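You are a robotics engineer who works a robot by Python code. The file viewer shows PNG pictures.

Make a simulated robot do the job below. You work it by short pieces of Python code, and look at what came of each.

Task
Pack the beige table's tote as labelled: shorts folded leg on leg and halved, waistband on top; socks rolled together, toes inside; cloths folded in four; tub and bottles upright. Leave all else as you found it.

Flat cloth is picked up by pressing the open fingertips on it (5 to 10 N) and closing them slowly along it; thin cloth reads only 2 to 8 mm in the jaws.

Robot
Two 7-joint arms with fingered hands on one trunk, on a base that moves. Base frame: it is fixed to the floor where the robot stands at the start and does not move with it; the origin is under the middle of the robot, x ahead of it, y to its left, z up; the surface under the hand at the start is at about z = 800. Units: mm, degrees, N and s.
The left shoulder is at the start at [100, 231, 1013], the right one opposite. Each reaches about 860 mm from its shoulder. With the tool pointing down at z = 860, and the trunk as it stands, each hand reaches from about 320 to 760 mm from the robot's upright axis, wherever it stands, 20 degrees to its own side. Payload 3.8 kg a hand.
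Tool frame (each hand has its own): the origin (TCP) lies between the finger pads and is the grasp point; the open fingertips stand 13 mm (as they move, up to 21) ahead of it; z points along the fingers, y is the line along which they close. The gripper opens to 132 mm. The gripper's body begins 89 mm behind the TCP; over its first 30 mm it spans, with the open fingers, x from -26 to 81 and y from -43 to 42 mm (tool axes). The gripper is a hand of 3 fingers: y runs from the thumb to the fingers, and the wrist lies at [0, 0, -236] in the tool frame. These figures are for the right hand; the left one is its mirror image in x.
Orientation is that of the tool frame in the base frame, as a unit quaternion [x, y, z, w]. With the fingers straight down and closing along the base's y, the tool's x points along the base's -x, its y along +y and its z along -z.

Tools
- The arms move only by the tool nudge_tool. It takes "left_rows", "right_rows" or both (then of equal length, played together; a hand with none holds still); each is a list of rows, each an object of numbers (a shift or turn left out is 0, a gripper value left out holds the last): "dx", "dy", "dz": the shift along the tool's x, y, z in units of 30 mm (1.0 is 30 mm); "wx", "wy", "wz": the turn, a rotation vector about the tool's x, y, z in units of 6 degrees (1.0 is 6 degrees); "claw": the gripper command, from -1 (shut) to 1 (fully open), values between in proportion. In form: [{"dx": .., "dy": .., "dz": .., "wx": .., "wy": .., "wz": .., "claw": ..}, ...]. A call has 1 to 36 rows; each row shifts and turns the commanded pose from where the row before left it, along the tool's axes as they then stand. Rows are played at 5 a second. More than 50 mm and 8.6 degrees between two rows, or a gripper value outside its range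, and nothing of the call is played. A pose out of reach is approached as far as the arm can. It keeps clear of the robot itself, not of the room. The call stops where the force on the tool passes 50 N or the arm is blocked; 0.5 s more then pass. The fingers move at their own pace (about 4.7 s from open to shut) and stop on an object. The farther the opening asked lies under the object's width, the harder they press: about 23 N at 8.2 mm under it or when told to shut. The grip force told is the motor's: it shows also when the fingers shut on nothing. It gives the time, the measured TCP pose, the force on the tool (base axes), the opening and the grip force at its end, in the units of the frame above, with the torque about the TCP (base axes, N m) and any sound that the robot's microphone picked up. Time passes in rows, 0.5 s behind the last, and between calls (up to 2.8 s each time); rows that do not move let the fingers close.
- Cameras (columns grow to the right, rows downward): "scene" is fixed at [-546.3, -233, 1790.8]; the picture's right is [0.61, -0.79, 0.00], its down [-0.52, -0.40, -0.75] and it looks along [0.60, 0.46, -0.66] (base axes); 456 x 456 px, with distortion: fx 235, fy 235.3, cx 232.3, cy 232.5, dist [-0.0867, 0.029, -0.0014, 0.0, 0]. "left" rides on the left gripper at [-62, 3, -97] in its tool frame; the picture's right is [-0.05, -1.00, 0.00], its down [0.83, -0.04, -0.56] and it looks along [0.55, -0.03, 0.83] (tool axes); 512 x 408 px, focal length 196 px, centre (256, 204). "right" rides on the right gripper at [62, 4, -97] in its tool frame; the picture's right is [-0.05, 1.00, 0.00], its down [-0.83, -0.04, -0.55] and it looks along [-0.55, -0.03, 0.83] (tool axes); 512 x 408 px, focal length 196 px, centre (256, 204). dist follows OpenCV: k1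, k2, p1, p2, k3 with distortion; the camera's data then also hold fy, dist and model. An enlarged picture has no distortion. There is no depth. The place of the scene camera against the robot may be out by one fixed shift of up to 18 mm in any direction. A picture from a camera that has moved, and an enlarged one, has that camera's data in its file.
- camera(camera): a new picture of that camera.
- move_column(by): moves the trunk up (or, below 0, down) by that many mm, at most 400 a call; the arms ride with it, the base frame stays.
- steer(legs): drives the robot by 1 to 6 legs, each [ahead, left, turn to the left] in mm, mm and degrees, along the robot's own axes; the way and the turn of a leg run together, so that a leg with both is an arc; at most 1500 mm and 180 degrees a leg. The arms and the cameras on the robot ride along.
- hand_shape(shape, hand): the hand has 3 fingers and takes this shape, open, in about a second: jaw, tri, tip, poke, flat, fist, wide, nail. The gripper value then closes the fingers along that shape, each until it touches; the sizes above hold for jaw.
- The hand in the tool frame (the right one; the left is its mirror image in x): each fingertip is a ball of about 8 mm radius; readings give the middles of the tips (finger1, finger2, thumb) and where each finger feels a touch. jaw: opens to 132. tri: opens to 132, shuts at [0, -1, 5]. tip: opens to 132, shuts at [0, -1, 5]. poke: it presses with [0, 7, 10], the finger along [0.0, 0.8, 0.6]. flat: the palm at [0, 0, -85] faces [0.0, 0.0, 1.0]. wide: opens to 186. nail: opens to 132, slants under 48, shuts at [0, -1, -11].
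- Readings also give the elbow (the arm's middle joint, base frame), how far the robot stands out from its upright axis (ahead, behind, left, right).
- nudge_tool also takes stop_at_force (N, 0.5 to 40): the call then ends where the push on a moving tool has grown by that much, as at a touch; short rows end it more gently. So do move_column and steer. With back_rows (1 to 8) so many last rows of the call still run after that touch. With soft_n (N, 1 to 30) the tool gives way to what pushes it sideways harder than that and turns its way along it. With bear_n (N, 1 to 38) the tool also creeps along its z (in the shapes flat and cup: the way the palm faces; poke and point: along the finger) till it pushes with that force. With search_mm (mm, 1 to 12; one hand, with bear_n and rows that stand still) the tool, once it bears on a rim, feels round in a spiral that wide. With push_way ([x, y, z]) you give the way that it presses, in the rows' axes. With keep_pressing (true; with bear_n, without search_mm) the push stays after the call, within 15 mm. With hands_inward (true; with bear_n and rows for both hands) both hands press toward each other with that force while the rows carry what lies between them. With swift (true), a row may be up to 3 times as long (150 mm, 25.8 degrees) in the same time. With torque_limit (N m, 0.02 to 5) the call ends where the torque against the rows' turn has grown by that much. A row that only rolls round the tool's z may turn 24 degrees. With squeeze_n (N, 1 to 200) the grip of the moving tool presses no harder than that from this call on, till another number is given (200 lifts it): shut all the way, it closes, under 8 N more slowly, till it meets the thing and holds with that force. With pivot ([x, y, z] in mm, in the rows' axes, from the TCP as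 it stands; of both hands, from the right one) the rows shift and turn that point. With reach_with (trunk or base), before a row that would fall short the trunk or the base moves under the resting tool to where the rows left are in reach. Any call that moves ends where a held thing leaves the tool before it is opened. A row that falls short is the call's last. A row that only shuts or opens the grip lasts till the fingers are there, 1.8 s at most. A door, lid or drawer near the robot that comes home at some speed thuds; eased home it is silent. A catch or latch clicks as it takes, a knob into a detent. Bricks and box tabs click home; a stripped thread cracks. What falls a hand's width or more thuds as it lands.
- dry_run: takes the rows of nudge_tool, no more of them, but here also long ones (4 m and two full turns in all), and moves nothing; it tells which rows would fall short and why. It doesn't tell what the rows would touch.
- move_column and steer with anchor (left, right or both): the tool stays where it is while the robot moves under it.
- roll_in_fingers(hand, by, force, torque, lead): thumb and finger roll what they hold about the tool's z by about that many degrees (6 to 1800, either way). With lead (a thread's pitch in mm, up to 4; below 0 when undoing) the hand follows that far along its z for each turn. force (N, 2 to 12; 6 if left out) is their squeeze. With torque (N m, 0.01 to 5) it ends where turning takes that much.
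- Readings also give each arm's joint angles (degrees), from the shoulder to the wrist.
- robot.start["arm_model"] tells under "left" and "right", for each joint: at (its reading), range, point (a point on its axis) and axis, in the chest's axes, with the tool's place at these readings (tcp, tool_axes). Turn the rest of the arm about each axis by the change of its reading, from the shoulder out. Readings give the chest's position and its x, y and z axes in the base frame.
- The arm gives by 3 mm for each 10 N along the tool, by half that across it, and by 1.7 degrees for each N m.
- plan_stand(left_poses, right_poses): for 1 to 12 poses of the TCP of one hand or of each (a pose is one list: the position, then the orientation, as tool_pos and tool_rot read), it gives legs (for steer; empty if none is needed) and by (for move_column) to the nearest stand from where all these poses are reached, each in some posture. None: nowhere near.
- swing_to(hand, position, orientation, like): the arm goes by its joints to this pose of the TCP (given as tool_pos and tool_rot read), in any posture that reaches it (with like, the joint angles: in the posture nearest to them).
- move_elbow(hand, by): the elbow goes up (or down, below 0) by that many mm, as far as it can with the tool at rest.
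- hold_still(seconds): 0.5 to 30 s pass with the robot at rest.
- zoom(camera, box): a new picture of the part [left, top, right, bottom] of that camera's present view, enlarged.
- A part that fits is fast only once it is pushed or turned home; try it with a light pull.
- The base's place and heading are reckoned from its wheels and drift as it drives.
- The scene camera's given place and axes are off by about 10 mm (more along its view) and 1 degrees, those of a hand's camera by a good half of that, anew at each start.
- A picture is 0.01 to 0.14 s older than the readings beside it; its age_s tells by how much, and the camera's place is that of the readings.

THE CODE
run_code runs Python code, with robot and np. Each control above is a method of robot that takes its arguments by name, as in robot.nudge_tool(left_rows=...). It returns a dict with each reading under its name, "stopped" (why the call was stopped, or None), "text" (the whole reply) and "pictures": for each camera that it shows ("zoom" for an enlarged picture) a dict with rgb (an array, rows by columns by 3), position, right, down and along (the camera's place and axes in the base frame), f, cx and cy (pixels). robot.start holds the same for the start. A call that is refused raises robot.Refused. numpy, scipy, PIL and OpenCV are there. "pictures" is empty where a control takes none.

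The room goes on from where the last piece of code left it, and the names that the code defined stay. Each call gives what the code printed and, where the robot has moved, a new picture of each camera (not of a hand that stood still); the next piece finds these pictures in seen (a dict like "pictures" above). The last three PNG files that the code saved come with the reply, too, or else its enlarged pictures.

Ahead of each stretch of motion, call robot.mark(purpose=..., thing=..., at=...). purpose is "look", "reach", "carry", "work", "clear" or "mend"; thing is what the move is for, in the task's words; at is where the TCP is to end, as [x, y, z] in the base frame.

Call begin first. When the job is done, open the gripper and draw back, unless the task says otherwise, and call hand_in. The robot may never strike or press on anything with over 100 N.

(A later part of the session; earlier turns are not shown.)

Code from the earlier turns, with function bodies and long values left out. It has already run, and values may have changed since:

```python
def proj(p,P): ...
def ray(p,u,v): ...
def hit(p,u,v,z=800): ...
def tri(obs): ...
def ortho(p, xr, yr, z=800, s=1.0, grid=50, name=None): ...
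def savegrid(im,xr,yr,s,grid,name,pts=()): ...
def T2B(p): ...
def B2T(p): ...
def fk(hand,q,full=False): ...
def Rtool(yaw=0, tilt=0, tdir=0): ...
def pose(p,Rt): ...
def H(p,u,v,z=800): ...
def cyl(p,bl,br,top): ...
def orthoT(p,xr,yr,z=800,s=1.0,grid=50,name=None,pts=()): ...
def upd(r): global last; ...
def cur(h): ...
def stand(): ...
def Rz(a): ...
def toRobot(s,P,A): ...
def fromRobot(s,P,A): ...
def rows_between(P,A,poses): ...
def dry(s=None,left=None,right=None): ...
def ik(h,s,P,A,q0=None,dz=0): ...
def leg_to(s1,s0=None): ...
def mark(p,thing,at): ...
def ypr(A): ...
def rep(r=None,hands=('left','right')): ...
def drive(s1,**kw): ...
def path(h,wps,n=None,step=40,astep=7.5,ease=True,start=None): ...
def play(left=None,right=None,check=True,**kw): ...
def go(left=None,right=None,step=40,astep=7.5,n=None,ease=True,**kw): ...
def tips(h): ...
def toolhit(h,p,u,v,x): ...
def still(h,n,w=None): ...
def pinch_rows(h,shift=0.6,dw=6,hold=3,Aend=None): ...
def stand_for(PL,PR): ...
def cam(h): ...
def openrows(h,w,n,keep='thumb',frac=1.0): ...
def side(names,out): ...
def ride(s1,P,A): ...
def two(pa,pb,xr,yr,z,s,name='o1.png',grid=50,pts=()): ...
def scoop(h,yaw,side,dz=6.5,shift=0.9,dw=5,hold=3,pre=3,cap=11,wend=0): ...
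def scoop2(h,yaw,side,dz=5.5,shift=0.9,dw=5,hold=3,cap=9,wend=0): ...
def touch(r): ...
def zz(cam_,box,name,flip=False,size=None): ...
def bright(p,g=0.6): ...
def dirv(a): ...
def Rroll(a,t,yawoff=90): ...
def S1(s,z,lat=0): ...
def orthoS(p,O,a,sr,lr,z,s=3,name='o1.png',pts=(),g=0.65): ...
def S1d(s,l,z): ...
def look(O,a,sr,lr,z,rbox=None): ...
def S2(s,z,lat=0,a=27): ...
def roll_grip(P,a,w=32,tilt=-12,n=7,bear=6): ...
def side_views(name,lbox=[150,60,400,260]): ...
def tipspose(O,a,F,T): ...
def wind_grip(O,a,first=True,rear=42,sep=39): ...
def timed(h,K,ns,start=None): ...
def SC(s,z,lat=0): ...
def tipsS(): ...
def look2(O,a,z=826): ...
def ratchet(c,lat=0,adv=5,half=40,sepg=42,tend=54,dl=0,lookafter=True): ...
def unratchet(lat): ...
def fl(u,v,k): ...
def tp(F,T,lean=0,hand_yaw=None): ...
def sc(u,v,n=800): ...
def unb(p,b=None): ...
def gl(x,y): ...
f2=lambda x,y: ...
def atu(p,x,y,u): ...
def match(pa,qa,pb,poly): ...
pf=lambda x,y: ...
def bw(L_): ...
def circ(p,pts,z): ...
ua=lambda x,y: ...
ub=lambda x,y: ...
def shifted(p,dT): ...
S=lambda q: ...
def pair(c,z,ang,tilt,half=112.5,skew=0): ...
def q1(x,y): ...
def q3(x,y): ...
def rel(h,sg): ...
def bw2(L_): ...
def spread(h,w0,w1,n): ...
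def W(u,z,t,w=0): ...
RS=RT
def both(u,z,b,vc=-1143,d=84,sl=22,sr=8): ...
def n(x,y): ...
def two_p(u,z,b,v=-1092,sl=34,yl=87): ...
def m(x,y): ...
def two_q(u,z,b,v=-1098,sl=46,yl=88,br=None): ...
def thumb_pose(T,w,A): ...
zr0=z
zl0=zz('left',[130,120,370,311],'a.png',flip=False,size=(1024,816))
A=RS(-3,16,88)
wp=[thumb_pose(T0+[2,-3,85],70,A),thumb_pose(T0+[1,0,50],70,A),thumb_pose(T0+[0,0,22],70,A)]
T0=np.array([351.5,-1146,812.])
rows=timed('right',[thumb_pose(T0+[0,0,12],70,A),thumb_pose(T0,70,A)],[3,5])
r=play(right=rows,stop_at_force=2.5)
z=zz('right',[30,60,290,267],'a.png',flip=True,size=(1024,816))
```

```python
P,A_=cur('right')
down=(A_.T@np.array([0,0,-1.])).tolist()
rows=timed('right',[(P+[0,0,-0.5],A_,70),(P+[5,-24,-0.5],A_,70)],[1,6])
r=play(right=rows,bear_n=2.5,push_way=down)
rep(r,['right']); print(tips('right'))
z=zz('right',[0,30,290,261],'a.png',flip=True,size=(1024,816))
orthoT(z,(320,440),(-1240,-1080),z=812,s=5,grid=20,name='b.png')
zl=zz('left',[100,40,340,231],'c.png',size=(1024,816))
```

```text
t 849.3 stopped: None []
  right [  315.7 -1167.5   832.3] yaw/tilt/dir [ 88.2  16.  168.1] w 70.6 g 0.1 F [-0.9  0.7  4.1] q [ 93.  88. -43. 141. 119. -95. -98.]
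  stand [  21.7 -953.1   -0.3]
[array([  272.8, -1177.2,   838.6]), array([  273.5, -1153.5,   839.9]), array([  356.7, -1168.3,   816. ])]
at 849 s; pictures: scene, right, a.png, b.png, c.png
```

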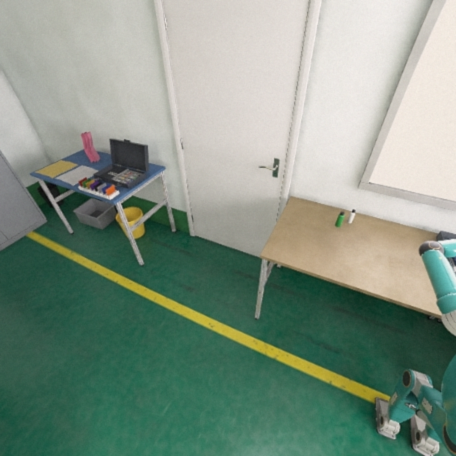

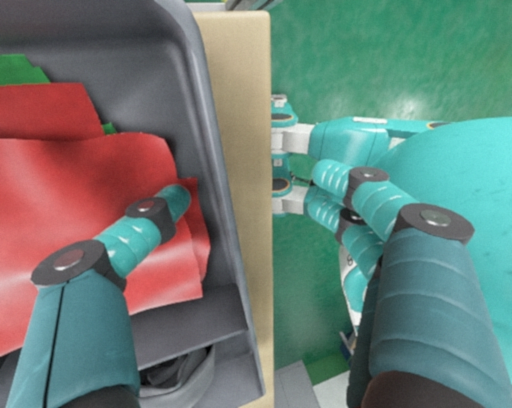

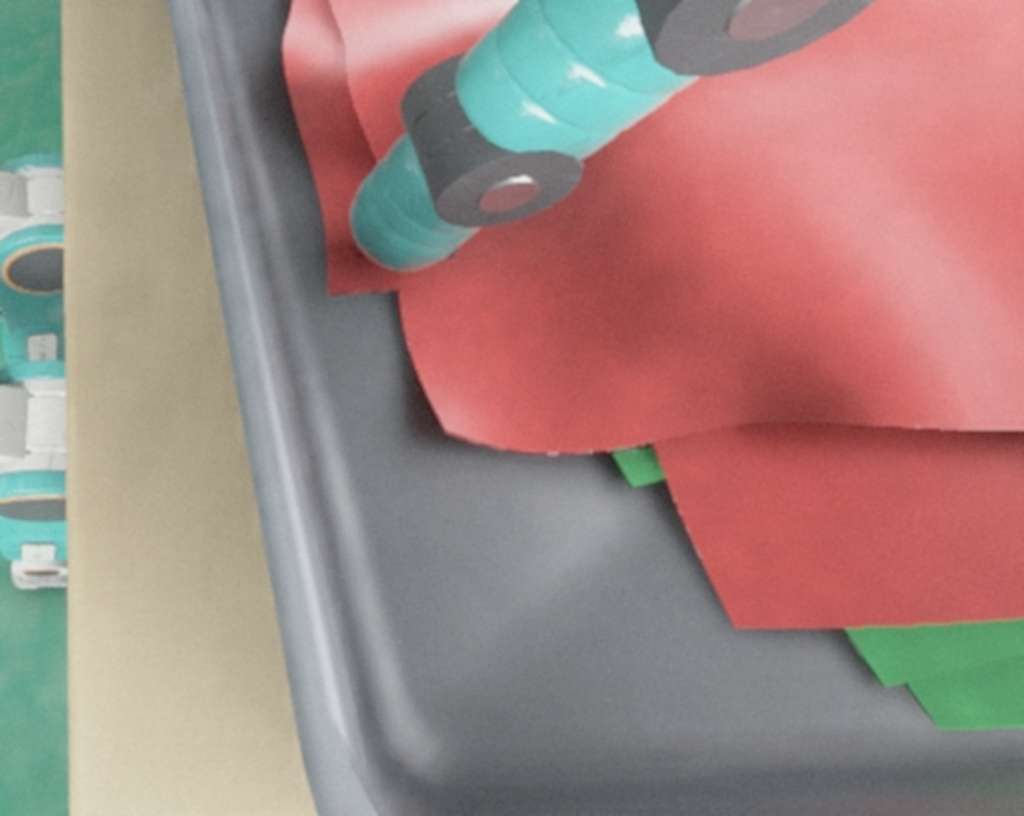

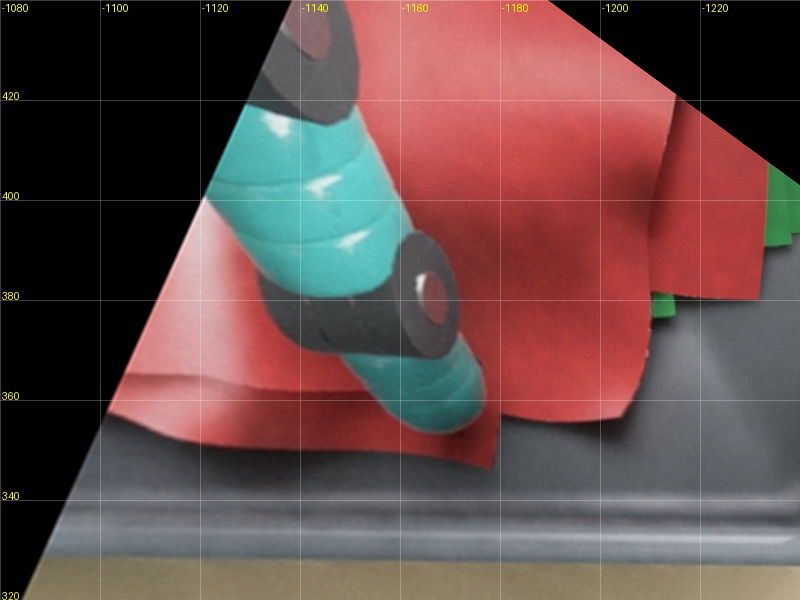

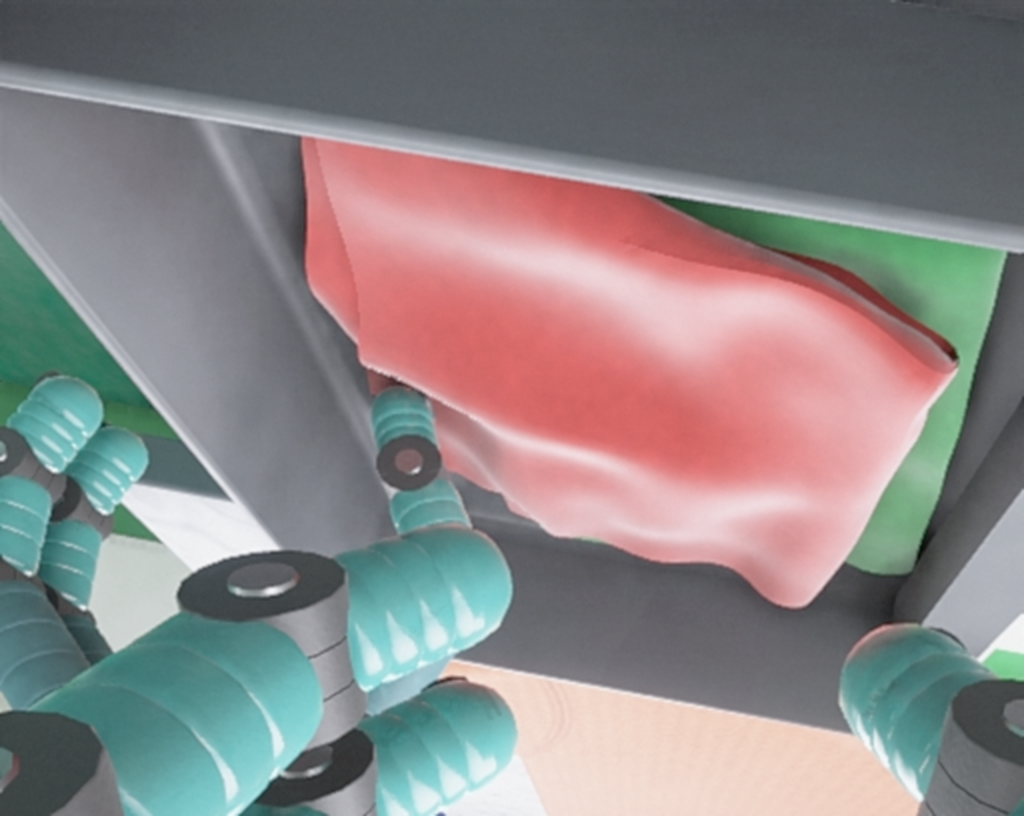

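```python
AR_=RS(3,14,102); AL_=RS(26,14,76)
TR=np.array([386,-1223,818.]); TL=np.array([356,-1164,816.5])
def capsules(h,P,A,w):
    sx=1 if h=='right' else -1
    y=w/2+8
    C=[((0,-y,4),(0,-(y*0.55+41),-42),11),((0,-(y*0.55+41),-42),(0,-32,-95),13)]
    for x in (12,-12): C+=[((x,y,5),(x,y*0.55+41,-42),11),((x,y*0.55+41,-42),(x,32,-95),13)]
    C+=[((0,-18,-105),(0,18,-105),28),((0,0,-135),(0,0,-236),44),((sx*30,0,-110),(sx*62,0,-110),22)]
    return [(P+A@np.array(a,float),P+A@np.array(b,float),r_) for a,b,r_ in C]
def gap(c1,c2):
    t=np.linspace(0,1,12)[:,None]; best=(1e9,)
    for i,(a,b,r1) in enumerate(c1):
        for j,(c,d,r2) in enumerate(c2):
            D=np.linalg.norm((a+(b-a)*t)[:,None]-(c+(d-c)*t)[None],axis=2).min()-r1-r2
            if D<best[0]: best=(round(D,1),i,j)
    return best
for dl,dr in (((0,0,0),(0,0,0)),((5,-12,0),(-10,14,0))):
    pl_=thumb_pose(TL+dl,66,AL_); pr_=thumb_pose(TR+dr,80,AR_)
    print(pl_[0],pr_[0],gap(capsules('left',*pl_),capsules('right',*pr_)))
    print(ik('left',stand(),*pl_[:2]),ik('right',stand(),*pr_[:2]))
    print([np.round(c[0]) for c in capsules('left',*pl_)[:6]]); print([np.round(c[0]) for c in capsules('right',*pr_)[:6]])
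    print(dry(left=[(pl_[0]+[0,0,80],AL_),pl_[:2]],right=[(pr_[0]+[0,0,20],AR_),pr_[:2]]))
```

```text
[  316.7 -1153.2   825.5] [  341.1 -1232.9   833.9] (np.float64(44.4), 0, 0)
(array([125.8,  25.7, -74. , 108.7, -82.7,  61.5,  99.3]), np.float64(0.0013097134586957386)) (array([  90. ,   94.9,  -41.6,  136. ,  115.8, -101.4, -124.2]), np.float64(0.0013429044854282347))
[array([  356., -1164.,   817.]), array([  387., -1149.,   854.]), array([  274., -1157.,   832.]), array([  263., -1131.,   876.]), array([  278., -1136.,   821.]), array([  266., -1111.,   865.])]
[array([  386., -1223.,   818.]), array([  415., -1217.,   858.]), array([  297., -1255.,   841.]), array([  290., -1256.,   891.]), array([  292., -1231.,   841.]), array([  285., -1233.,   891.])]
every row is in reach
left fingertips at the last pose, as now bent (base frame): [[524.0, -1051.0, 818.0], [526.0, -1072.0, 830.0], [586.0, -1061.0, 818.0]]
right fingertips at the last pose, as now bent (base frame): [[562.0, -1161.0, 839.0], [552.0, -1140.0, 839.0], [634.0, -1115.0, 817.0]]
[  321.7 -1165.2   825.5] [  331.1 -1218.9   833.9] (np.float64(14.5), 0, 0)
(array([126.3,  23.9, -74.2, 105.6, -82. ,  61.6,  97.9]), np.float64(0.0011698714526274076)) (array([  91.1,   92.6,  -41.4,  138.3,  116.7, -101.5, -119.6]), np.float64(0.0010798243715369287))
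[array([  361., -1176.,   817.]), array([  392., -1161.,   854.]), array([  279., -1169.,   832.]), array([  268., -1143.,   876.]), array([  283., -1148.,   821.]), array([  271., -1123.,   865.])]
[array([  376., -1209.,   818.]), array([  405., -1203.,   858.]), array([  287., -1241.,   841.]), array([  280., -1242.,   891.]), array([  282., -1217.,   841.]), array([  275., -1219.,   891.])]
every row is in reach
left fingertips at the last pose, as now bent (base frame): [[532.0, -1062.0, 818.0], [533.0, -1083.0, 830.0], [593.0, -1072.0, 818.0]]
right fingertips at the last pose, as now bent (base frame): [[549.0, -1150.0, 839.0], [539.0, -1128.0, 839.0], [621.0, -1104.0, 817.0]]
at 849 s; pictures: scene
```

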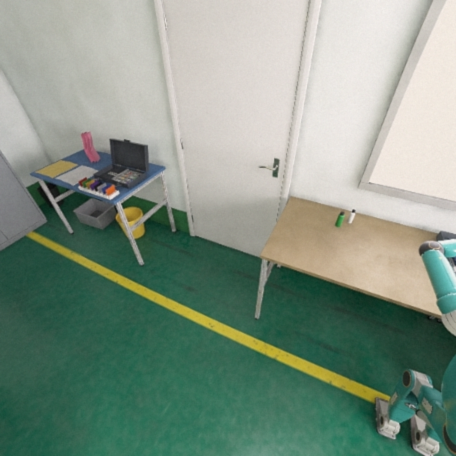

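```python
AL_=RS(16,14,78); AR_=RS(1,14,102)
for dl,dr in (((0,0,0),(0,0,0)),((5,-12,0),(-10,14,0))):
    pl_=thumb_pose(TL+dl,66,AL_); pr_=thumb_pose(TR+dr,80,AR_)
    cl,cr=capsules('left',*pl_),capsules('right',*pr_)
    print(pl_[0],pr_[0],gap(cl,cr),gap(cl[6:],cr[6:]))
    print('cam corner',[np.round(pl_[0]+AL_@np.array([-81,y,-89.])) for y in (-20,20)])
    print([np.round(c[0]) for c in cl[:6]]); print([np.round(c[0]) for c in cr[:6]])
    print(dry(left=[(pl_[0]+[0,0,80],AL_),pl_[:2]],right=[(pr_[0]+[0,0,20],AR_),pr_[:2]]))
```

```text
[  317.  -1154.6   827.7] [  341.  -1233.    833.5] (np.float64(28.6), 7, 7) (np.float64(28.6), 1, 1)
cam corner [array([  368., -1058.,   882.]), array([  329., -1050.,   889.])]
[array([  356., -1164.,   817.]), array([  388., -1156.,   855.]), array([  275., -1159.,   834.]), array([  264., -1142.,   882.]), array([  278., -1137.,   827.]), array([  267., -1119.,   875.])]
[array([  386., -1223.,   818.]), array([  415., -1218.,   858.]), array([  297., -1255.,   840.]), array([  290., -1258.,   890.]), array([  292., -1231.,   841.]), array([  285., -1235.,   891.])]
every row is in reach
left fingertips at the last pose, as now bent (base frame): [[525.0, -1051.0, 824.0], [526.0, -1074.0, 832.0], [586.0, -1062.0, 818.0]]
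right fingertips at the last pose, as now bent (base frame): [[562.0, -1161.0, 838.0], [552.0, -1140.0, 838.0], [634.0, -1115.0, 817.0]]
[  322.  -1166.6   827.7] [  331.  -1219.    833.5] (np.float64(0.5), 7, 7) (np.float64(0.5), 1, 1)
cam corner [array([  373., -1070.,   882.]), array([  334., -1062.,   889.])]
[array([  361., -1176.,   817.]), array([  393., -1168.,   855.]), array([  280., -1171.,   834.]), array([  269., -1154.,   882.]), array([  283., -1149.,   827.]), array([  272., -1131.,   875.])]
[array([  376., -1209.,   818.]), array([  405., -1204.,   858.]), array([  287., -1241.,   840.]), array([  280., -1244.,   890.]), array([  282., -1217.,   841.]), array([  275., -1221.,   891.])]
every row is in reach
left fingertips at the last pose, as now bent (base frame): [[532.0, -1062.0, 824.0], [534.0, -1084.0, 832.0], [593.0, -1072.0, 818.0]]
right fingertips at the last pose, as now bent (base frame): [[549.0, -1150.0, 838.0], [539.0, -1128.0, 838.0], [621.0, -1104.0, 817.0]]
at 849 s; pictures: scene
```

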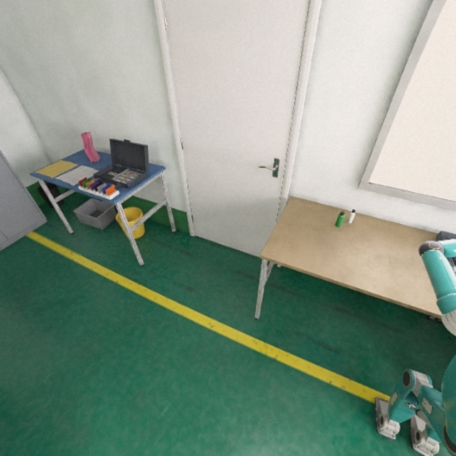

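```python
AL_=RS(19,14,78); AR_=RS(-3,14,102)
P,A_=cur('right'); T=tips('right')[2]
Rr=path('right',[thumb_pose(T+[0,0,14],70,A_),thumb_pose(T+[10,-20,30],74,RS(-3,15,94)),thumb_pose(TR+[0,0,26],80,AR_),thumb_pose(TR+[0,0,12],80,AR_)],n=8,step=20)
Rr=Rr+[Rr[-1]]*5
Pl=thumb_pose(TL,66,AL_)[0]
Lr=path('left',[(np.array([380,-1100,925.]),RS(27,12,83),55),(Pl+[8,8,78],AL_,66),(Pl+[2,0,48],AL_,66),(Pl+[1,0,18],AL_,66)],n=13,step=25)
print([gap(capsules('left',*a),capsules('right',*b))[0] for a,b in zip(Lr,Rr)])
print([np.round((a[0]+a[1]@np.array([0,a[2]/2+8,5]))[[0,2]]) for a in Lr])
assert min(gap(capsules('left',*a),capsules('right',*b))[0] for a,b in zip(Lr,Rr))>12
mark('reach','cloths',thumb_pose(TR,80,AR_)[0])
r=play(left=Lr,right=Rr)
rep(r); print(tips('right'),tips('left'))
z=zz('right',[60,90,330,305],'a.png',flip=True,size=(1024,816))
zl=zz('left',[180,90,450,305],'c.png',size=(1024,816))
two(zl,z,(320,440),(-1260,-1100),812,4,grid=20)
```

```text
[np.float64(65.8), np.float64(60.4), np.float64(62.4), np.float64(66.6), np.float64(73.4), np.float64(79.7), np.float64(71.7), np.float64(60.0), np.float64(49.2), np.float64(46.8), np.float64(45.2), np.float64(44.1), np.float64(44.0)]
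[array([412., 926.]), array([394., 926.]), array([376., 926.]), array([359., 926.]), array([342., 926.]), array([326., 925.]), array([311., 921.]), array([297., 916.]), array([284., 908.]), array([280., 891.]), array([278., 873.]), array([277., 854.]), array([277., 848.])]
t 852.2 stopped: None []
  left [  318.5 -1154.9   844.7] yaw/tilt/dir [  78.7   23.4 -124.8] w 65.2 g 0.0 F [ 0.8 -0.4 -0.6] q [131.  22. -74. 102. -75.  68.  98.]
  right [  341.  -1234.4   843.2] yaw/tilt/dir [102.3  14.4 167.9] w 78.8 g 0.0 F [-0.6 -0.3 -0.6] q [  84.  102.  -37.  135.  120.  -95. -131.]
  stand [  21.7 -953.1   -0.3]
[array([  296.6, -1255.5,   848.5]), array([  291.8, -1232. ,   850.6]), array([  386.4, -1224. ,   828.7])] [array([  278.7, -1137.6,   843.4]), array([  276.6, -1159.2,   851.2]), array([  357.6, -1164.1,   833.6])]
at 852 s; pictures: scene, right, left, a.png, c.png, o1.png
```

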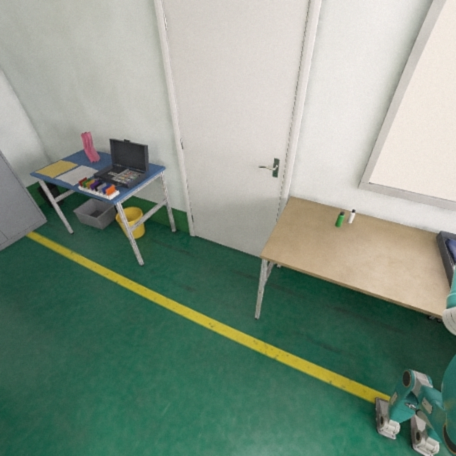

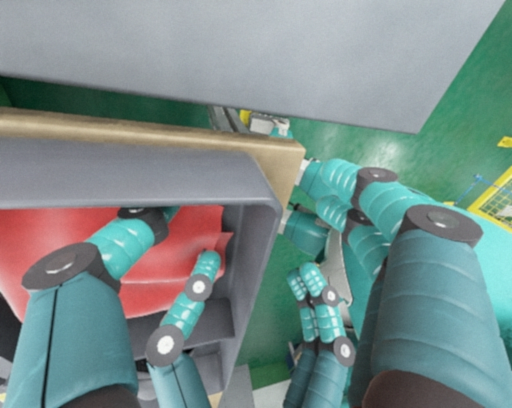

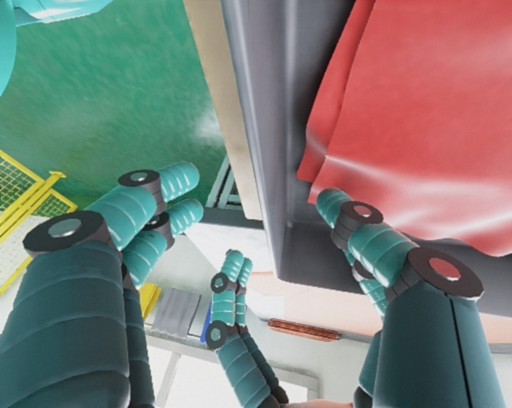

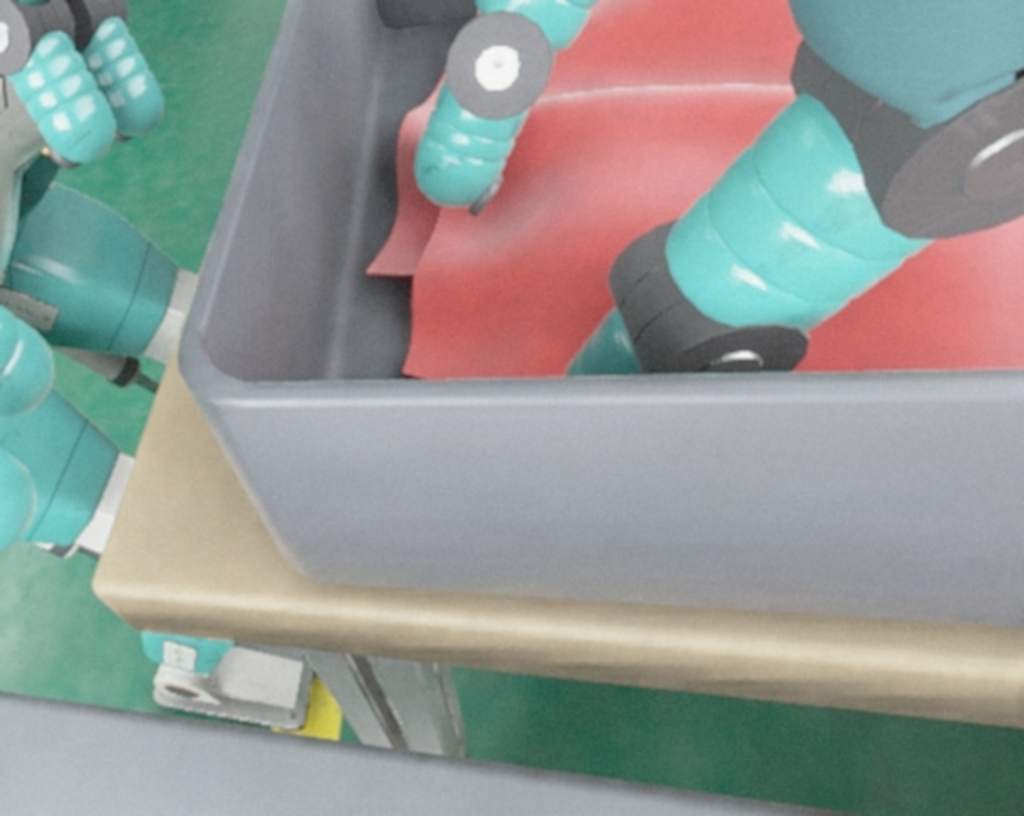

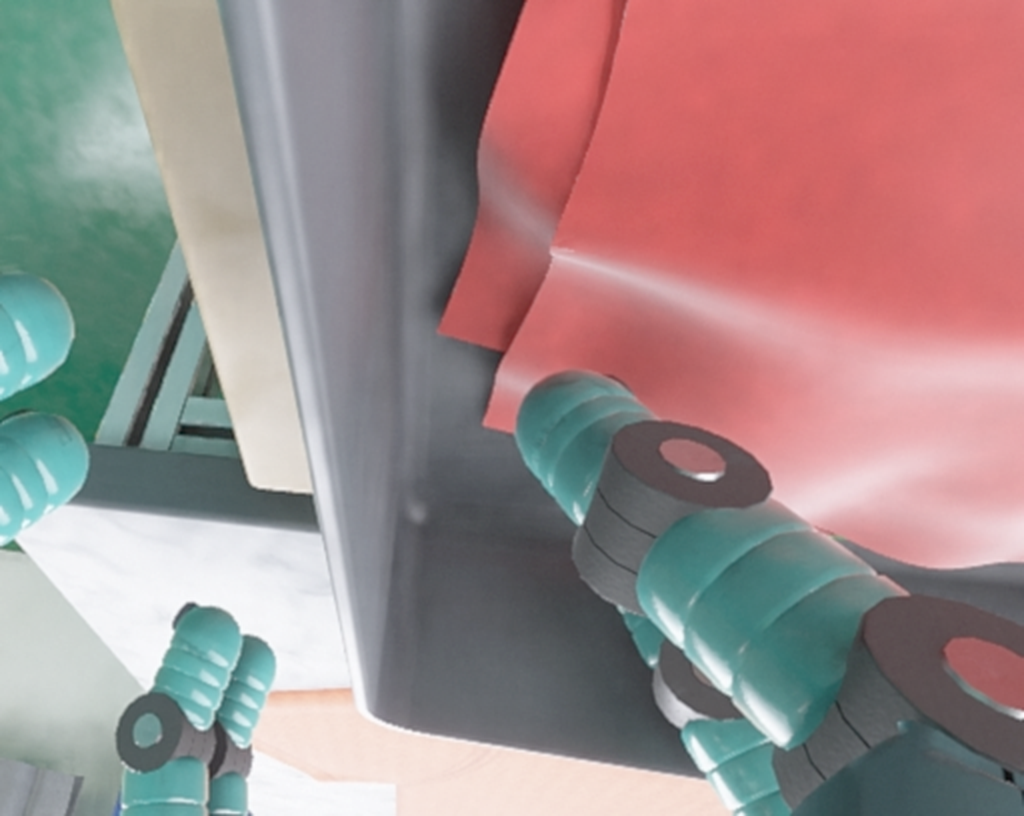

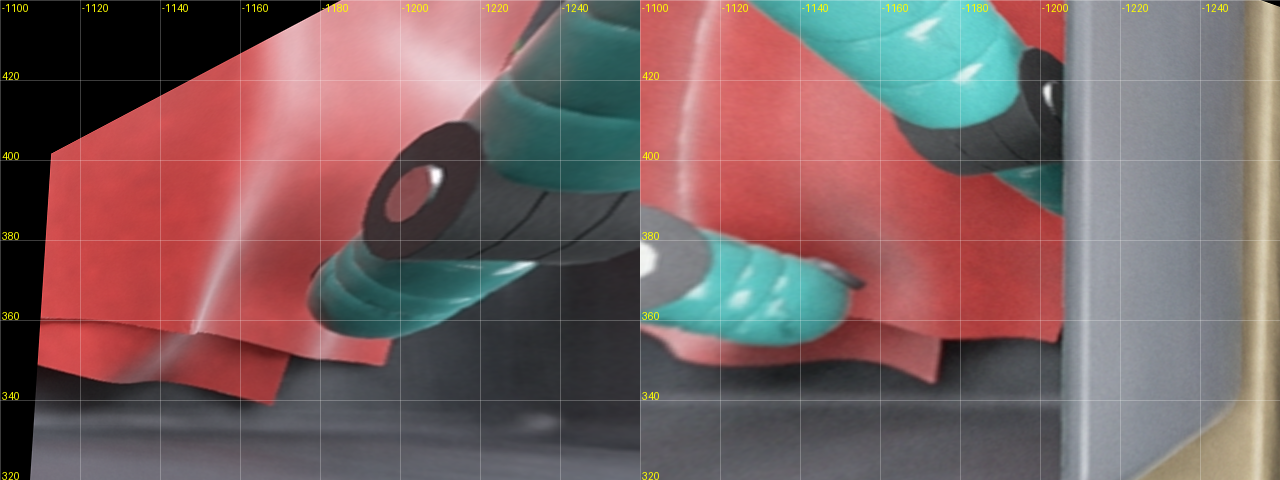

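```python
TL=np.array([352.5,-1165,815.]); TR=np.array([386,-1223.5,816.])
Lr=timed('left',[thumb_pose(TL+[0,0,7],66,AL_),thumb_pose(TL+[0,0,-2],66,AL_)],[2,4])
Rr=timed('right',[thumb_pose(TR+[0,0,7],80,AR_),thumb_pose(TR+[0,0,-2],80,AR_)],[2,4])
mark('work','cloths',thumb_pose(TR+[-12,16,0],80,AR_)[0])
r=play(left=Lr,right=Rr,stop_at_force=3)
rep(r); print(tips('right'),tips('left'))
z=zz('right',[60,90,330,305],'a.png',flip=True,size=(1024,816))
zl=zz('left',[180,90,450,305],'c.png',size=(1024,816))
```

```text
t 854.1 stopped: stopped in row 6 (left hand): the force on the tool changed by as much as was asked; the commanded pose now lies on the row's line, as far along as the tool got []
  left [  313.2 -1155.6   828.4] yaw/tilt/dir [  78.7   23.3 -124.4] w 65.2 g 0.0 F [ 0.8 -0.6  0.7] q [130.  21. -76. 103. -77.  66.  99.]
  right [  340.6 -1233.4   832.6] yaw/tilt/dir [102.3  14.4 167.9] w 78.8 g 0.0 F [-0.5 -0.3 -0.6] q [  83.  102.  -38.  136.  118.  -94. -131.]
  stand [  21.7 -953.1   -0.3]
[array([  296.2, -1254.5,   837.9]), array([  291.4, -1231. ,   840. ]), array([  386. , -1223. ,   818.1])] [array([  273.4, -1138.4,   827. ]), array([  271.3, -1160. ,   834.8]), array([  352.4, -1164.9,   817.5])]
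at 854 s; pictures: scene, right, left, a.png, c.png
```

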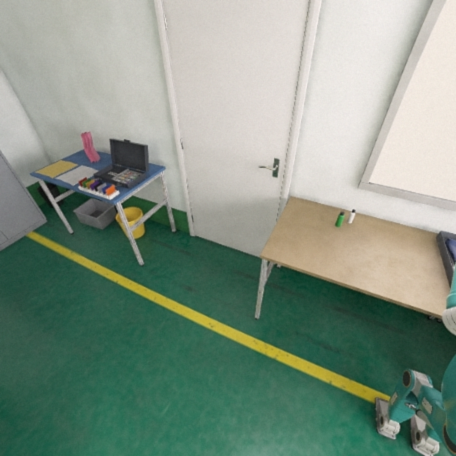

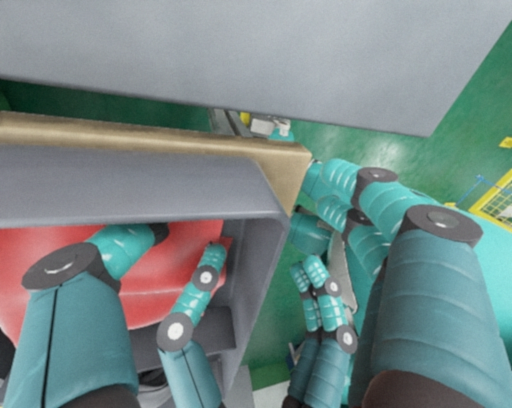

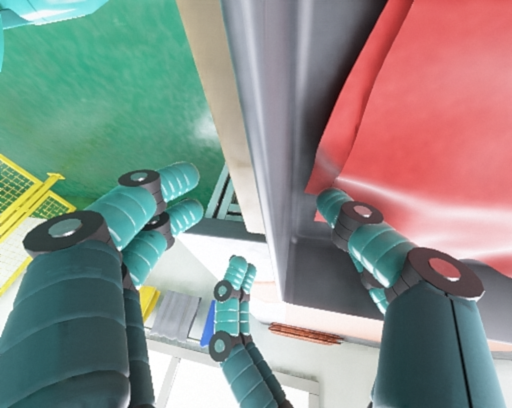

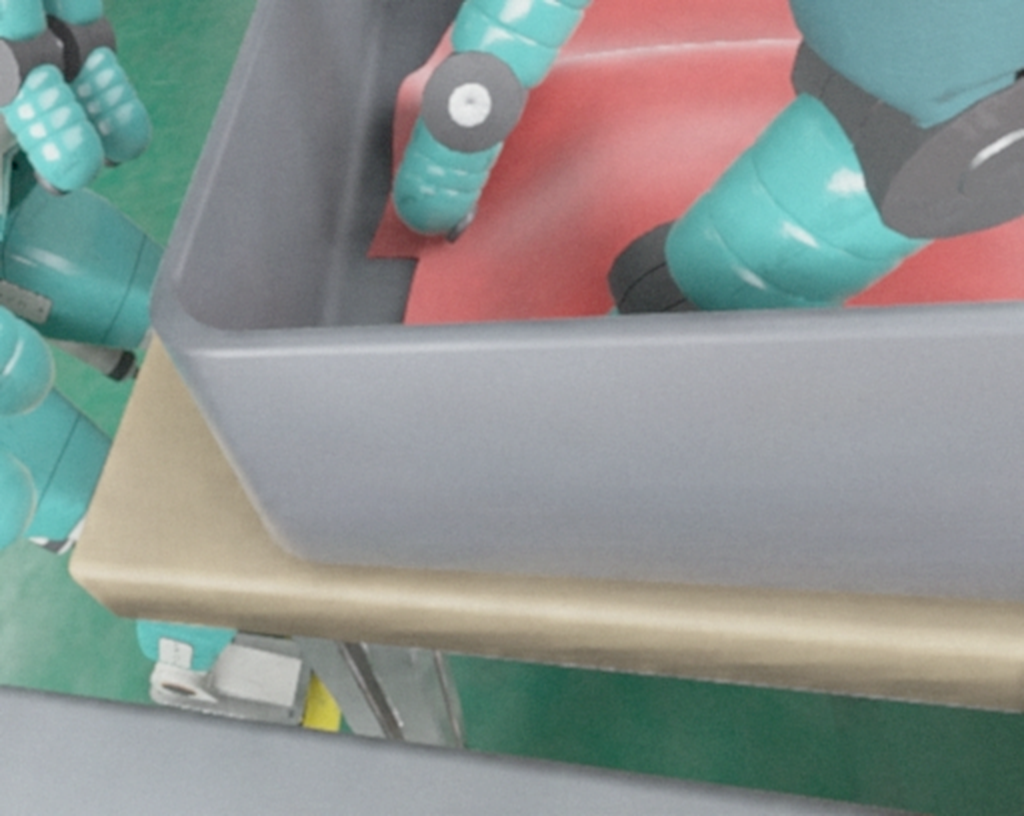

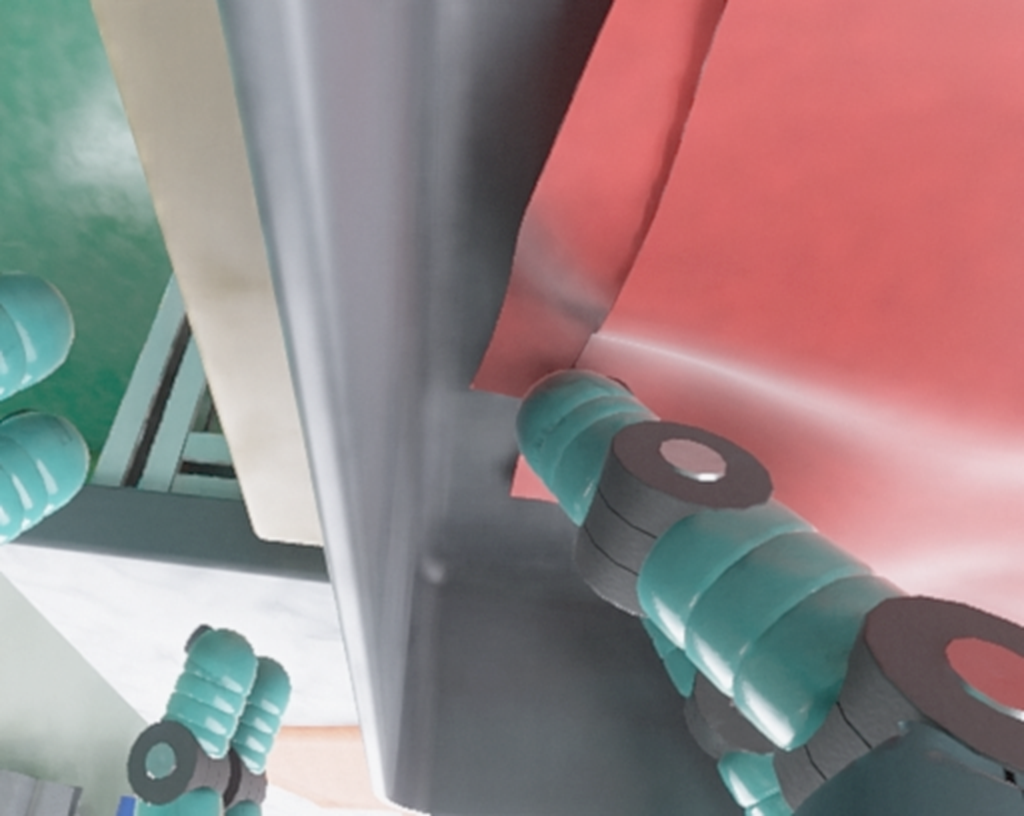

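```python
Pl,Al=cur('left'); Pr,Ar=cur('right')
Lr=timed('left',[(Pl+[0,0,-0.3],Al,66),(Pl+[0,0,-0.3],Al,66),(Pl+[5,-13,-0.3],Al,66)],[1,1,7])
Rr=timed('right',[(Pr+[0,0,-1.3],Ar,80),(Pr+[0,0,-1.3],Ar,80),(Pr+[-14,15,-1.3],Ar,80)],[1,1,7])
print([gap(capsules('left',*a),capsules('right',*b))[0] for a,b in zip(Lr,Rr)])
r=play(left=Lr,right=Rr,bear_n=3,push_way=[0,-0.24,0.97])
rep(r); print(tips('right'),tips('left'))
z=zz('right',[0,130,270,345],'a.png',flip=True,size=(1024,816))
zl=zz('left',[240,90,510,305],'c.png',size=(1024,816))
```

```text
[np.float64(44.7), np.float64(44.7), np.float64(40.0), np.float64(35.3), np.float64(30.5), np.float64(25.8), np.float64(21.0), np.float64(16.3), np.float64(11.6)]
t 856.3 stopped: None []
  left [  317.6 -1167.9   828.5] yaw/tilt/dir [  78.8   23.3 -124.4] w 66.0 g 0.1 F [-0.2  0.1  1.9] q [131.  19. -76. 100. -76.  66.  98.]
  right [  325.8 -1218.4   830.8] yaw/tilt/dir [102.1  14.2 168. ] w 80.0 g 0.1 F [ 0.1 -0.8  0.7] q [  83.  100.  -37.  140.  119.  -93. -126.]
  stand [  21.7 -953.1   -0.3]
[array([  281.4, -1239.5,   835.9]), array([  276.6, -1215.9,   837.9]), array([  371.4, -1208.1,   816.5])] [array([  277.8, -1150.7,   827.1]), array([  275.7, -1172.3,   834.9]), array([  356.8, -1177. ,   817.5])]
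at 857 s; pictures: scene, right, left, a.png, c.png
```

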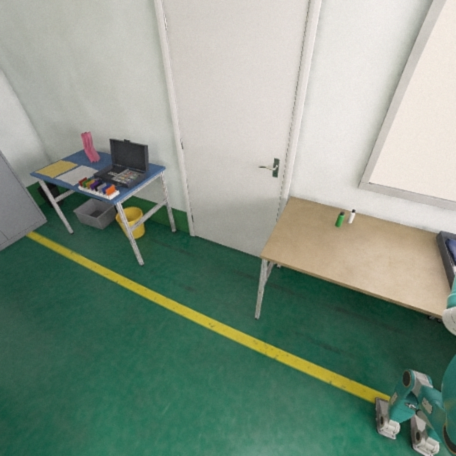

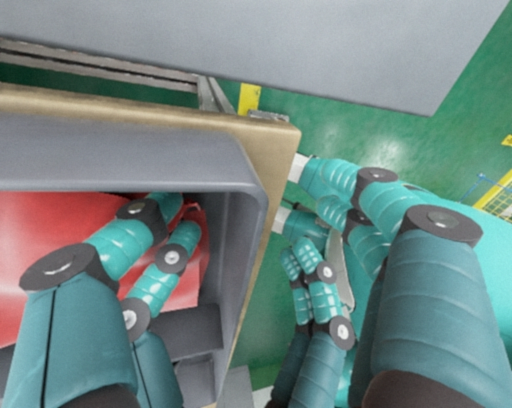

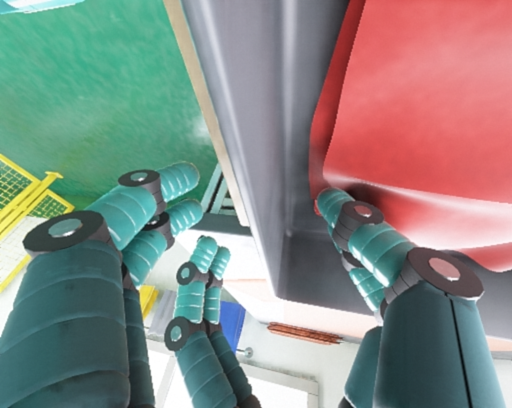

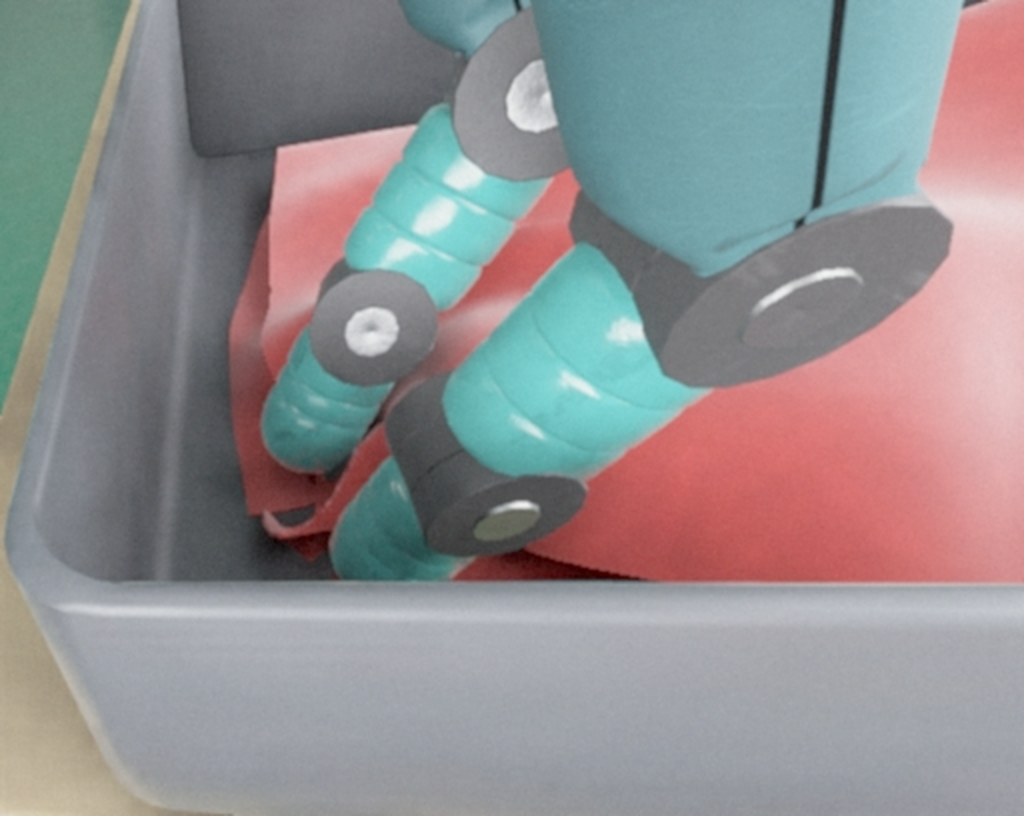

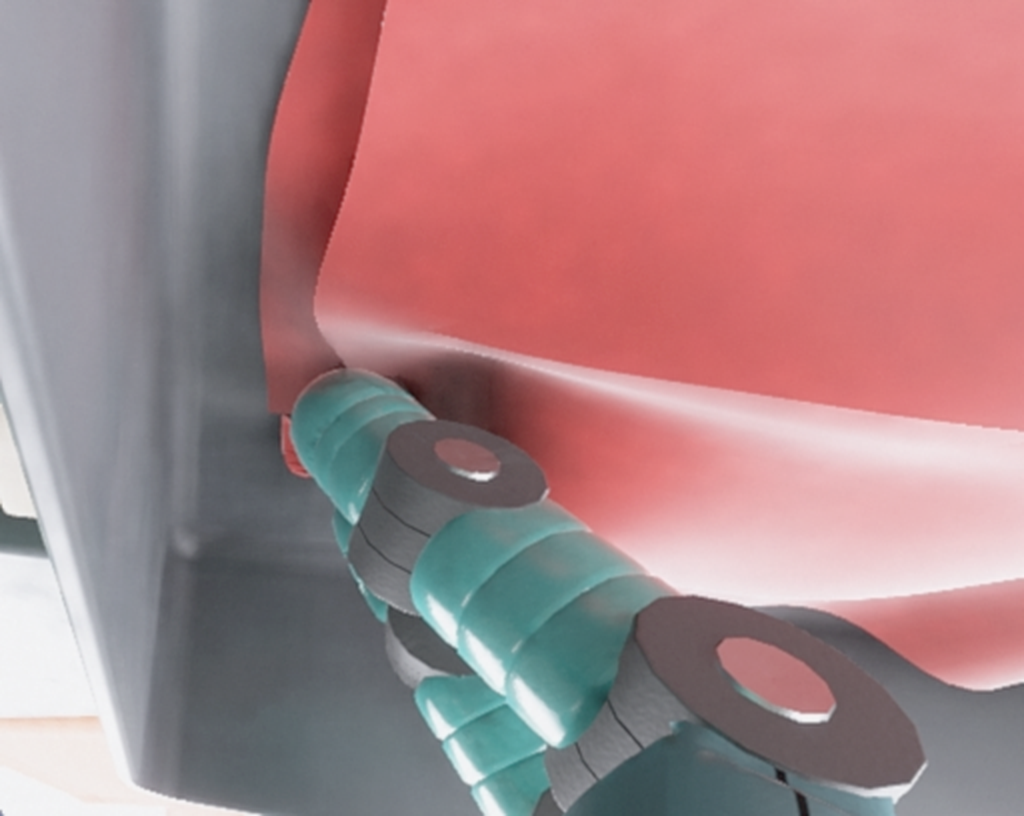

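```python
Pr,Ar=cur('right')
wp=[(Pr+[1,-2,12],Ar,80),(Pr+[6,-10,40],Ar,80),(Pr+[30,-14,82],RS(-8,10,96),80)]
Rr=path('right',wp,step=18)
print([gap(capsules('left',*cur('left'),66),capsules('right',*b))[0] for b in Rr])
mark('clear','cloths',wp[-1][0])
r=play(right=Rr)
rep(r); print(tips('right'),tips('left'))
z=zz('right',[0,130,270,345],'a.png',flip=True,size=(1024,816))
zl=zz('left',[240,90,510,305],'c.png',size=(1024,816))
```

```text
[np.float64(13.6), np.float64(19.1), np.float64(26.8), np.float64(32.6), np.float64(39.7), np.float64(48.4), np.float64(51.6)]
t 858.4 stopped: None []
  left [  318.  -1168.    828.3] yaw/tilt/dir [  78.7   23.3 -124.4] w 65.6 g 0.0 F [ 0.4 -0.6  1.1] q [130.  19. -76. 100. -76.  66.  98.]
  right [  356.5 -1232.4   912. ] yaw/tilt/dir [ 96.3  13.1 141.8] w 80.0 g 0.0 F [-0.8 -0.3 -0.7] q [  89.  105.  -30.  129.  129.  -98. -128.]
  stand [  21.7 -953.1   -0.3]
[array([  309.8, -1248.6,   913.5]), array([  307.6, -1224.8,   916.9]), array([  403.7, -1226.2,   898.5])] [array([  278.1, -1150.8,   826.9]), array([  276.1, -1172.4,   834.7]), array([  357.2, -1177.3,   817.4])]
at 858 s; pictures: scene, right, a.png, c.png
```

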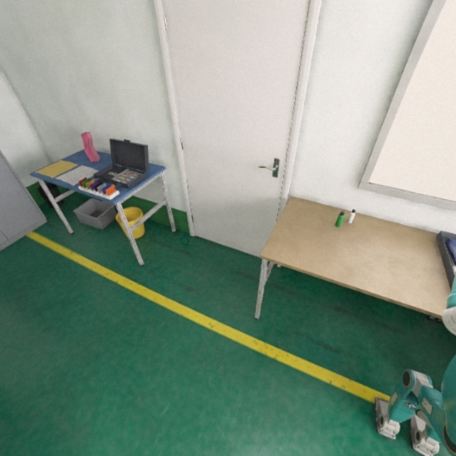

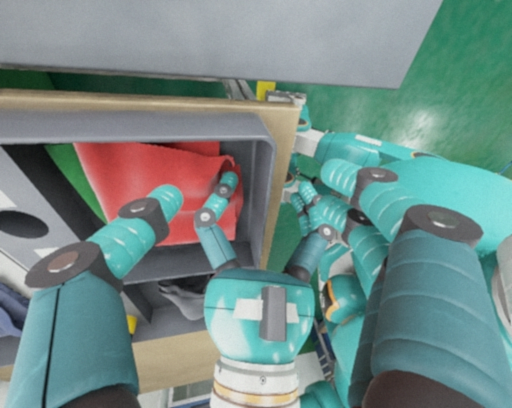

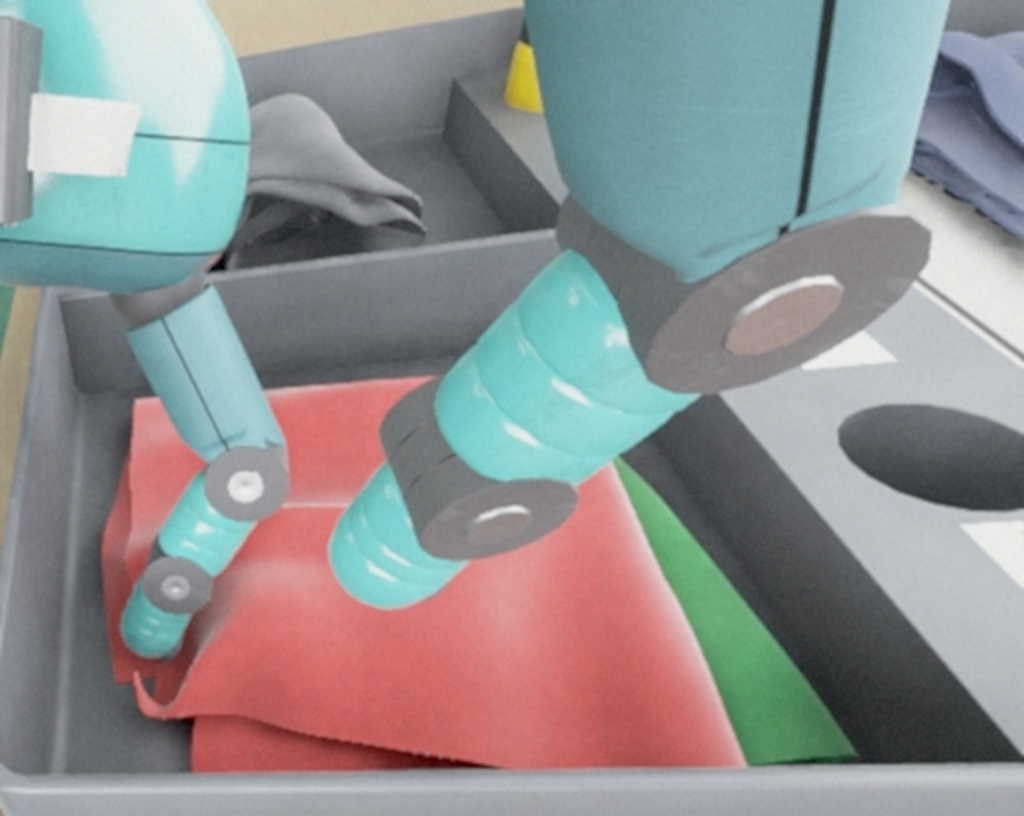

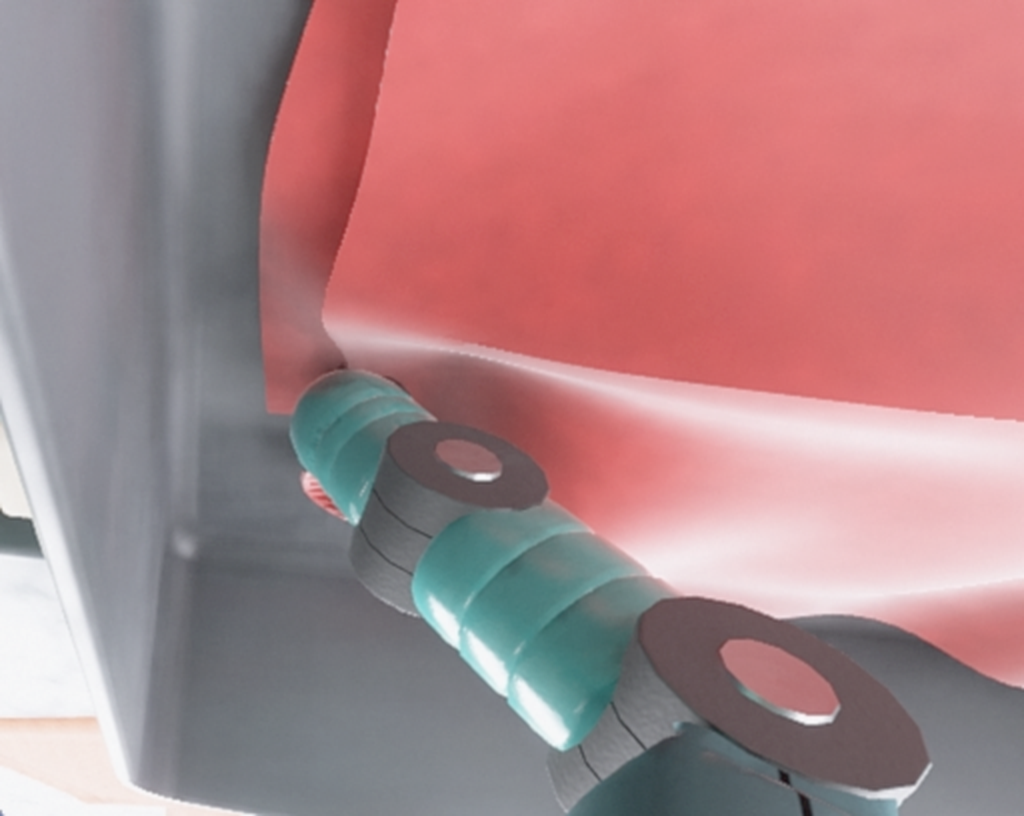

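```python
Pl,Al=cur('left'); Pr,Ar=cur('right')
Lr=path('left',[(Pl+[0,1,15],Al,66),(Pl+[0,4,50],Al,66),(Pl+[8,20,92],Al,66),(np.array([400,-1020,960.]),RS(22,8,84),66)],n=11,step=25)
Rr=[(Pr,Ar,80)]*4+path('right',[(np.array([385,-1187,940.]),RS(0,0,88),80)],n=7,step=18)
print([gap(capsules('left',*a),capsules('right',*b))[0] for a,b in zip(Lr,Rr)])
mark('clear','cloths',Lr[-1][0])
r=play(left=Lr,right=Rr)
rep(r)
z=zz('right',[110,75,330,250],'a.png',flip=True,size=(1024,816))
orthoT(z,(320,540),(-1260,-1030),z=813,s=4,grid=20,name='b.png')
zl=zz('left',[130,80,370,271],'c.png',size=(1024,816))
```

```text
[np.float64(45.9), np.float64(40.6), np.float64(46.0), np.float64(51.3), np.float64(62.4), np.float64(72.0), np.float64(83.0), np.float64(94.9), np.float64(107.5), np.float64(120.6), np.float64(125.3)]
t 861.1 stopped: None []
  left [  400.6 -1021.    958.9] yaw/tilt/dir [  84.    23.3 -109.9] w 66.0 g 0.0 F [ 0.7 -0.7 -0.8] q [132.  48. -62. 109. -64.  81.  90.]
  right [  385.1 -1186.5   939.1] yaw/tilt/dir [ 87.8   0.2 172.8] w 80.0 g 0.0 F [-0.8 -0.4 -0.5] q [ 109.   87.  -38.  131.  120. -108. -100.]
  stand [  21.7 -953.1   -0.3]
at 861 s; pictures: scene, right, left, a.png, b.png, c.png
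```

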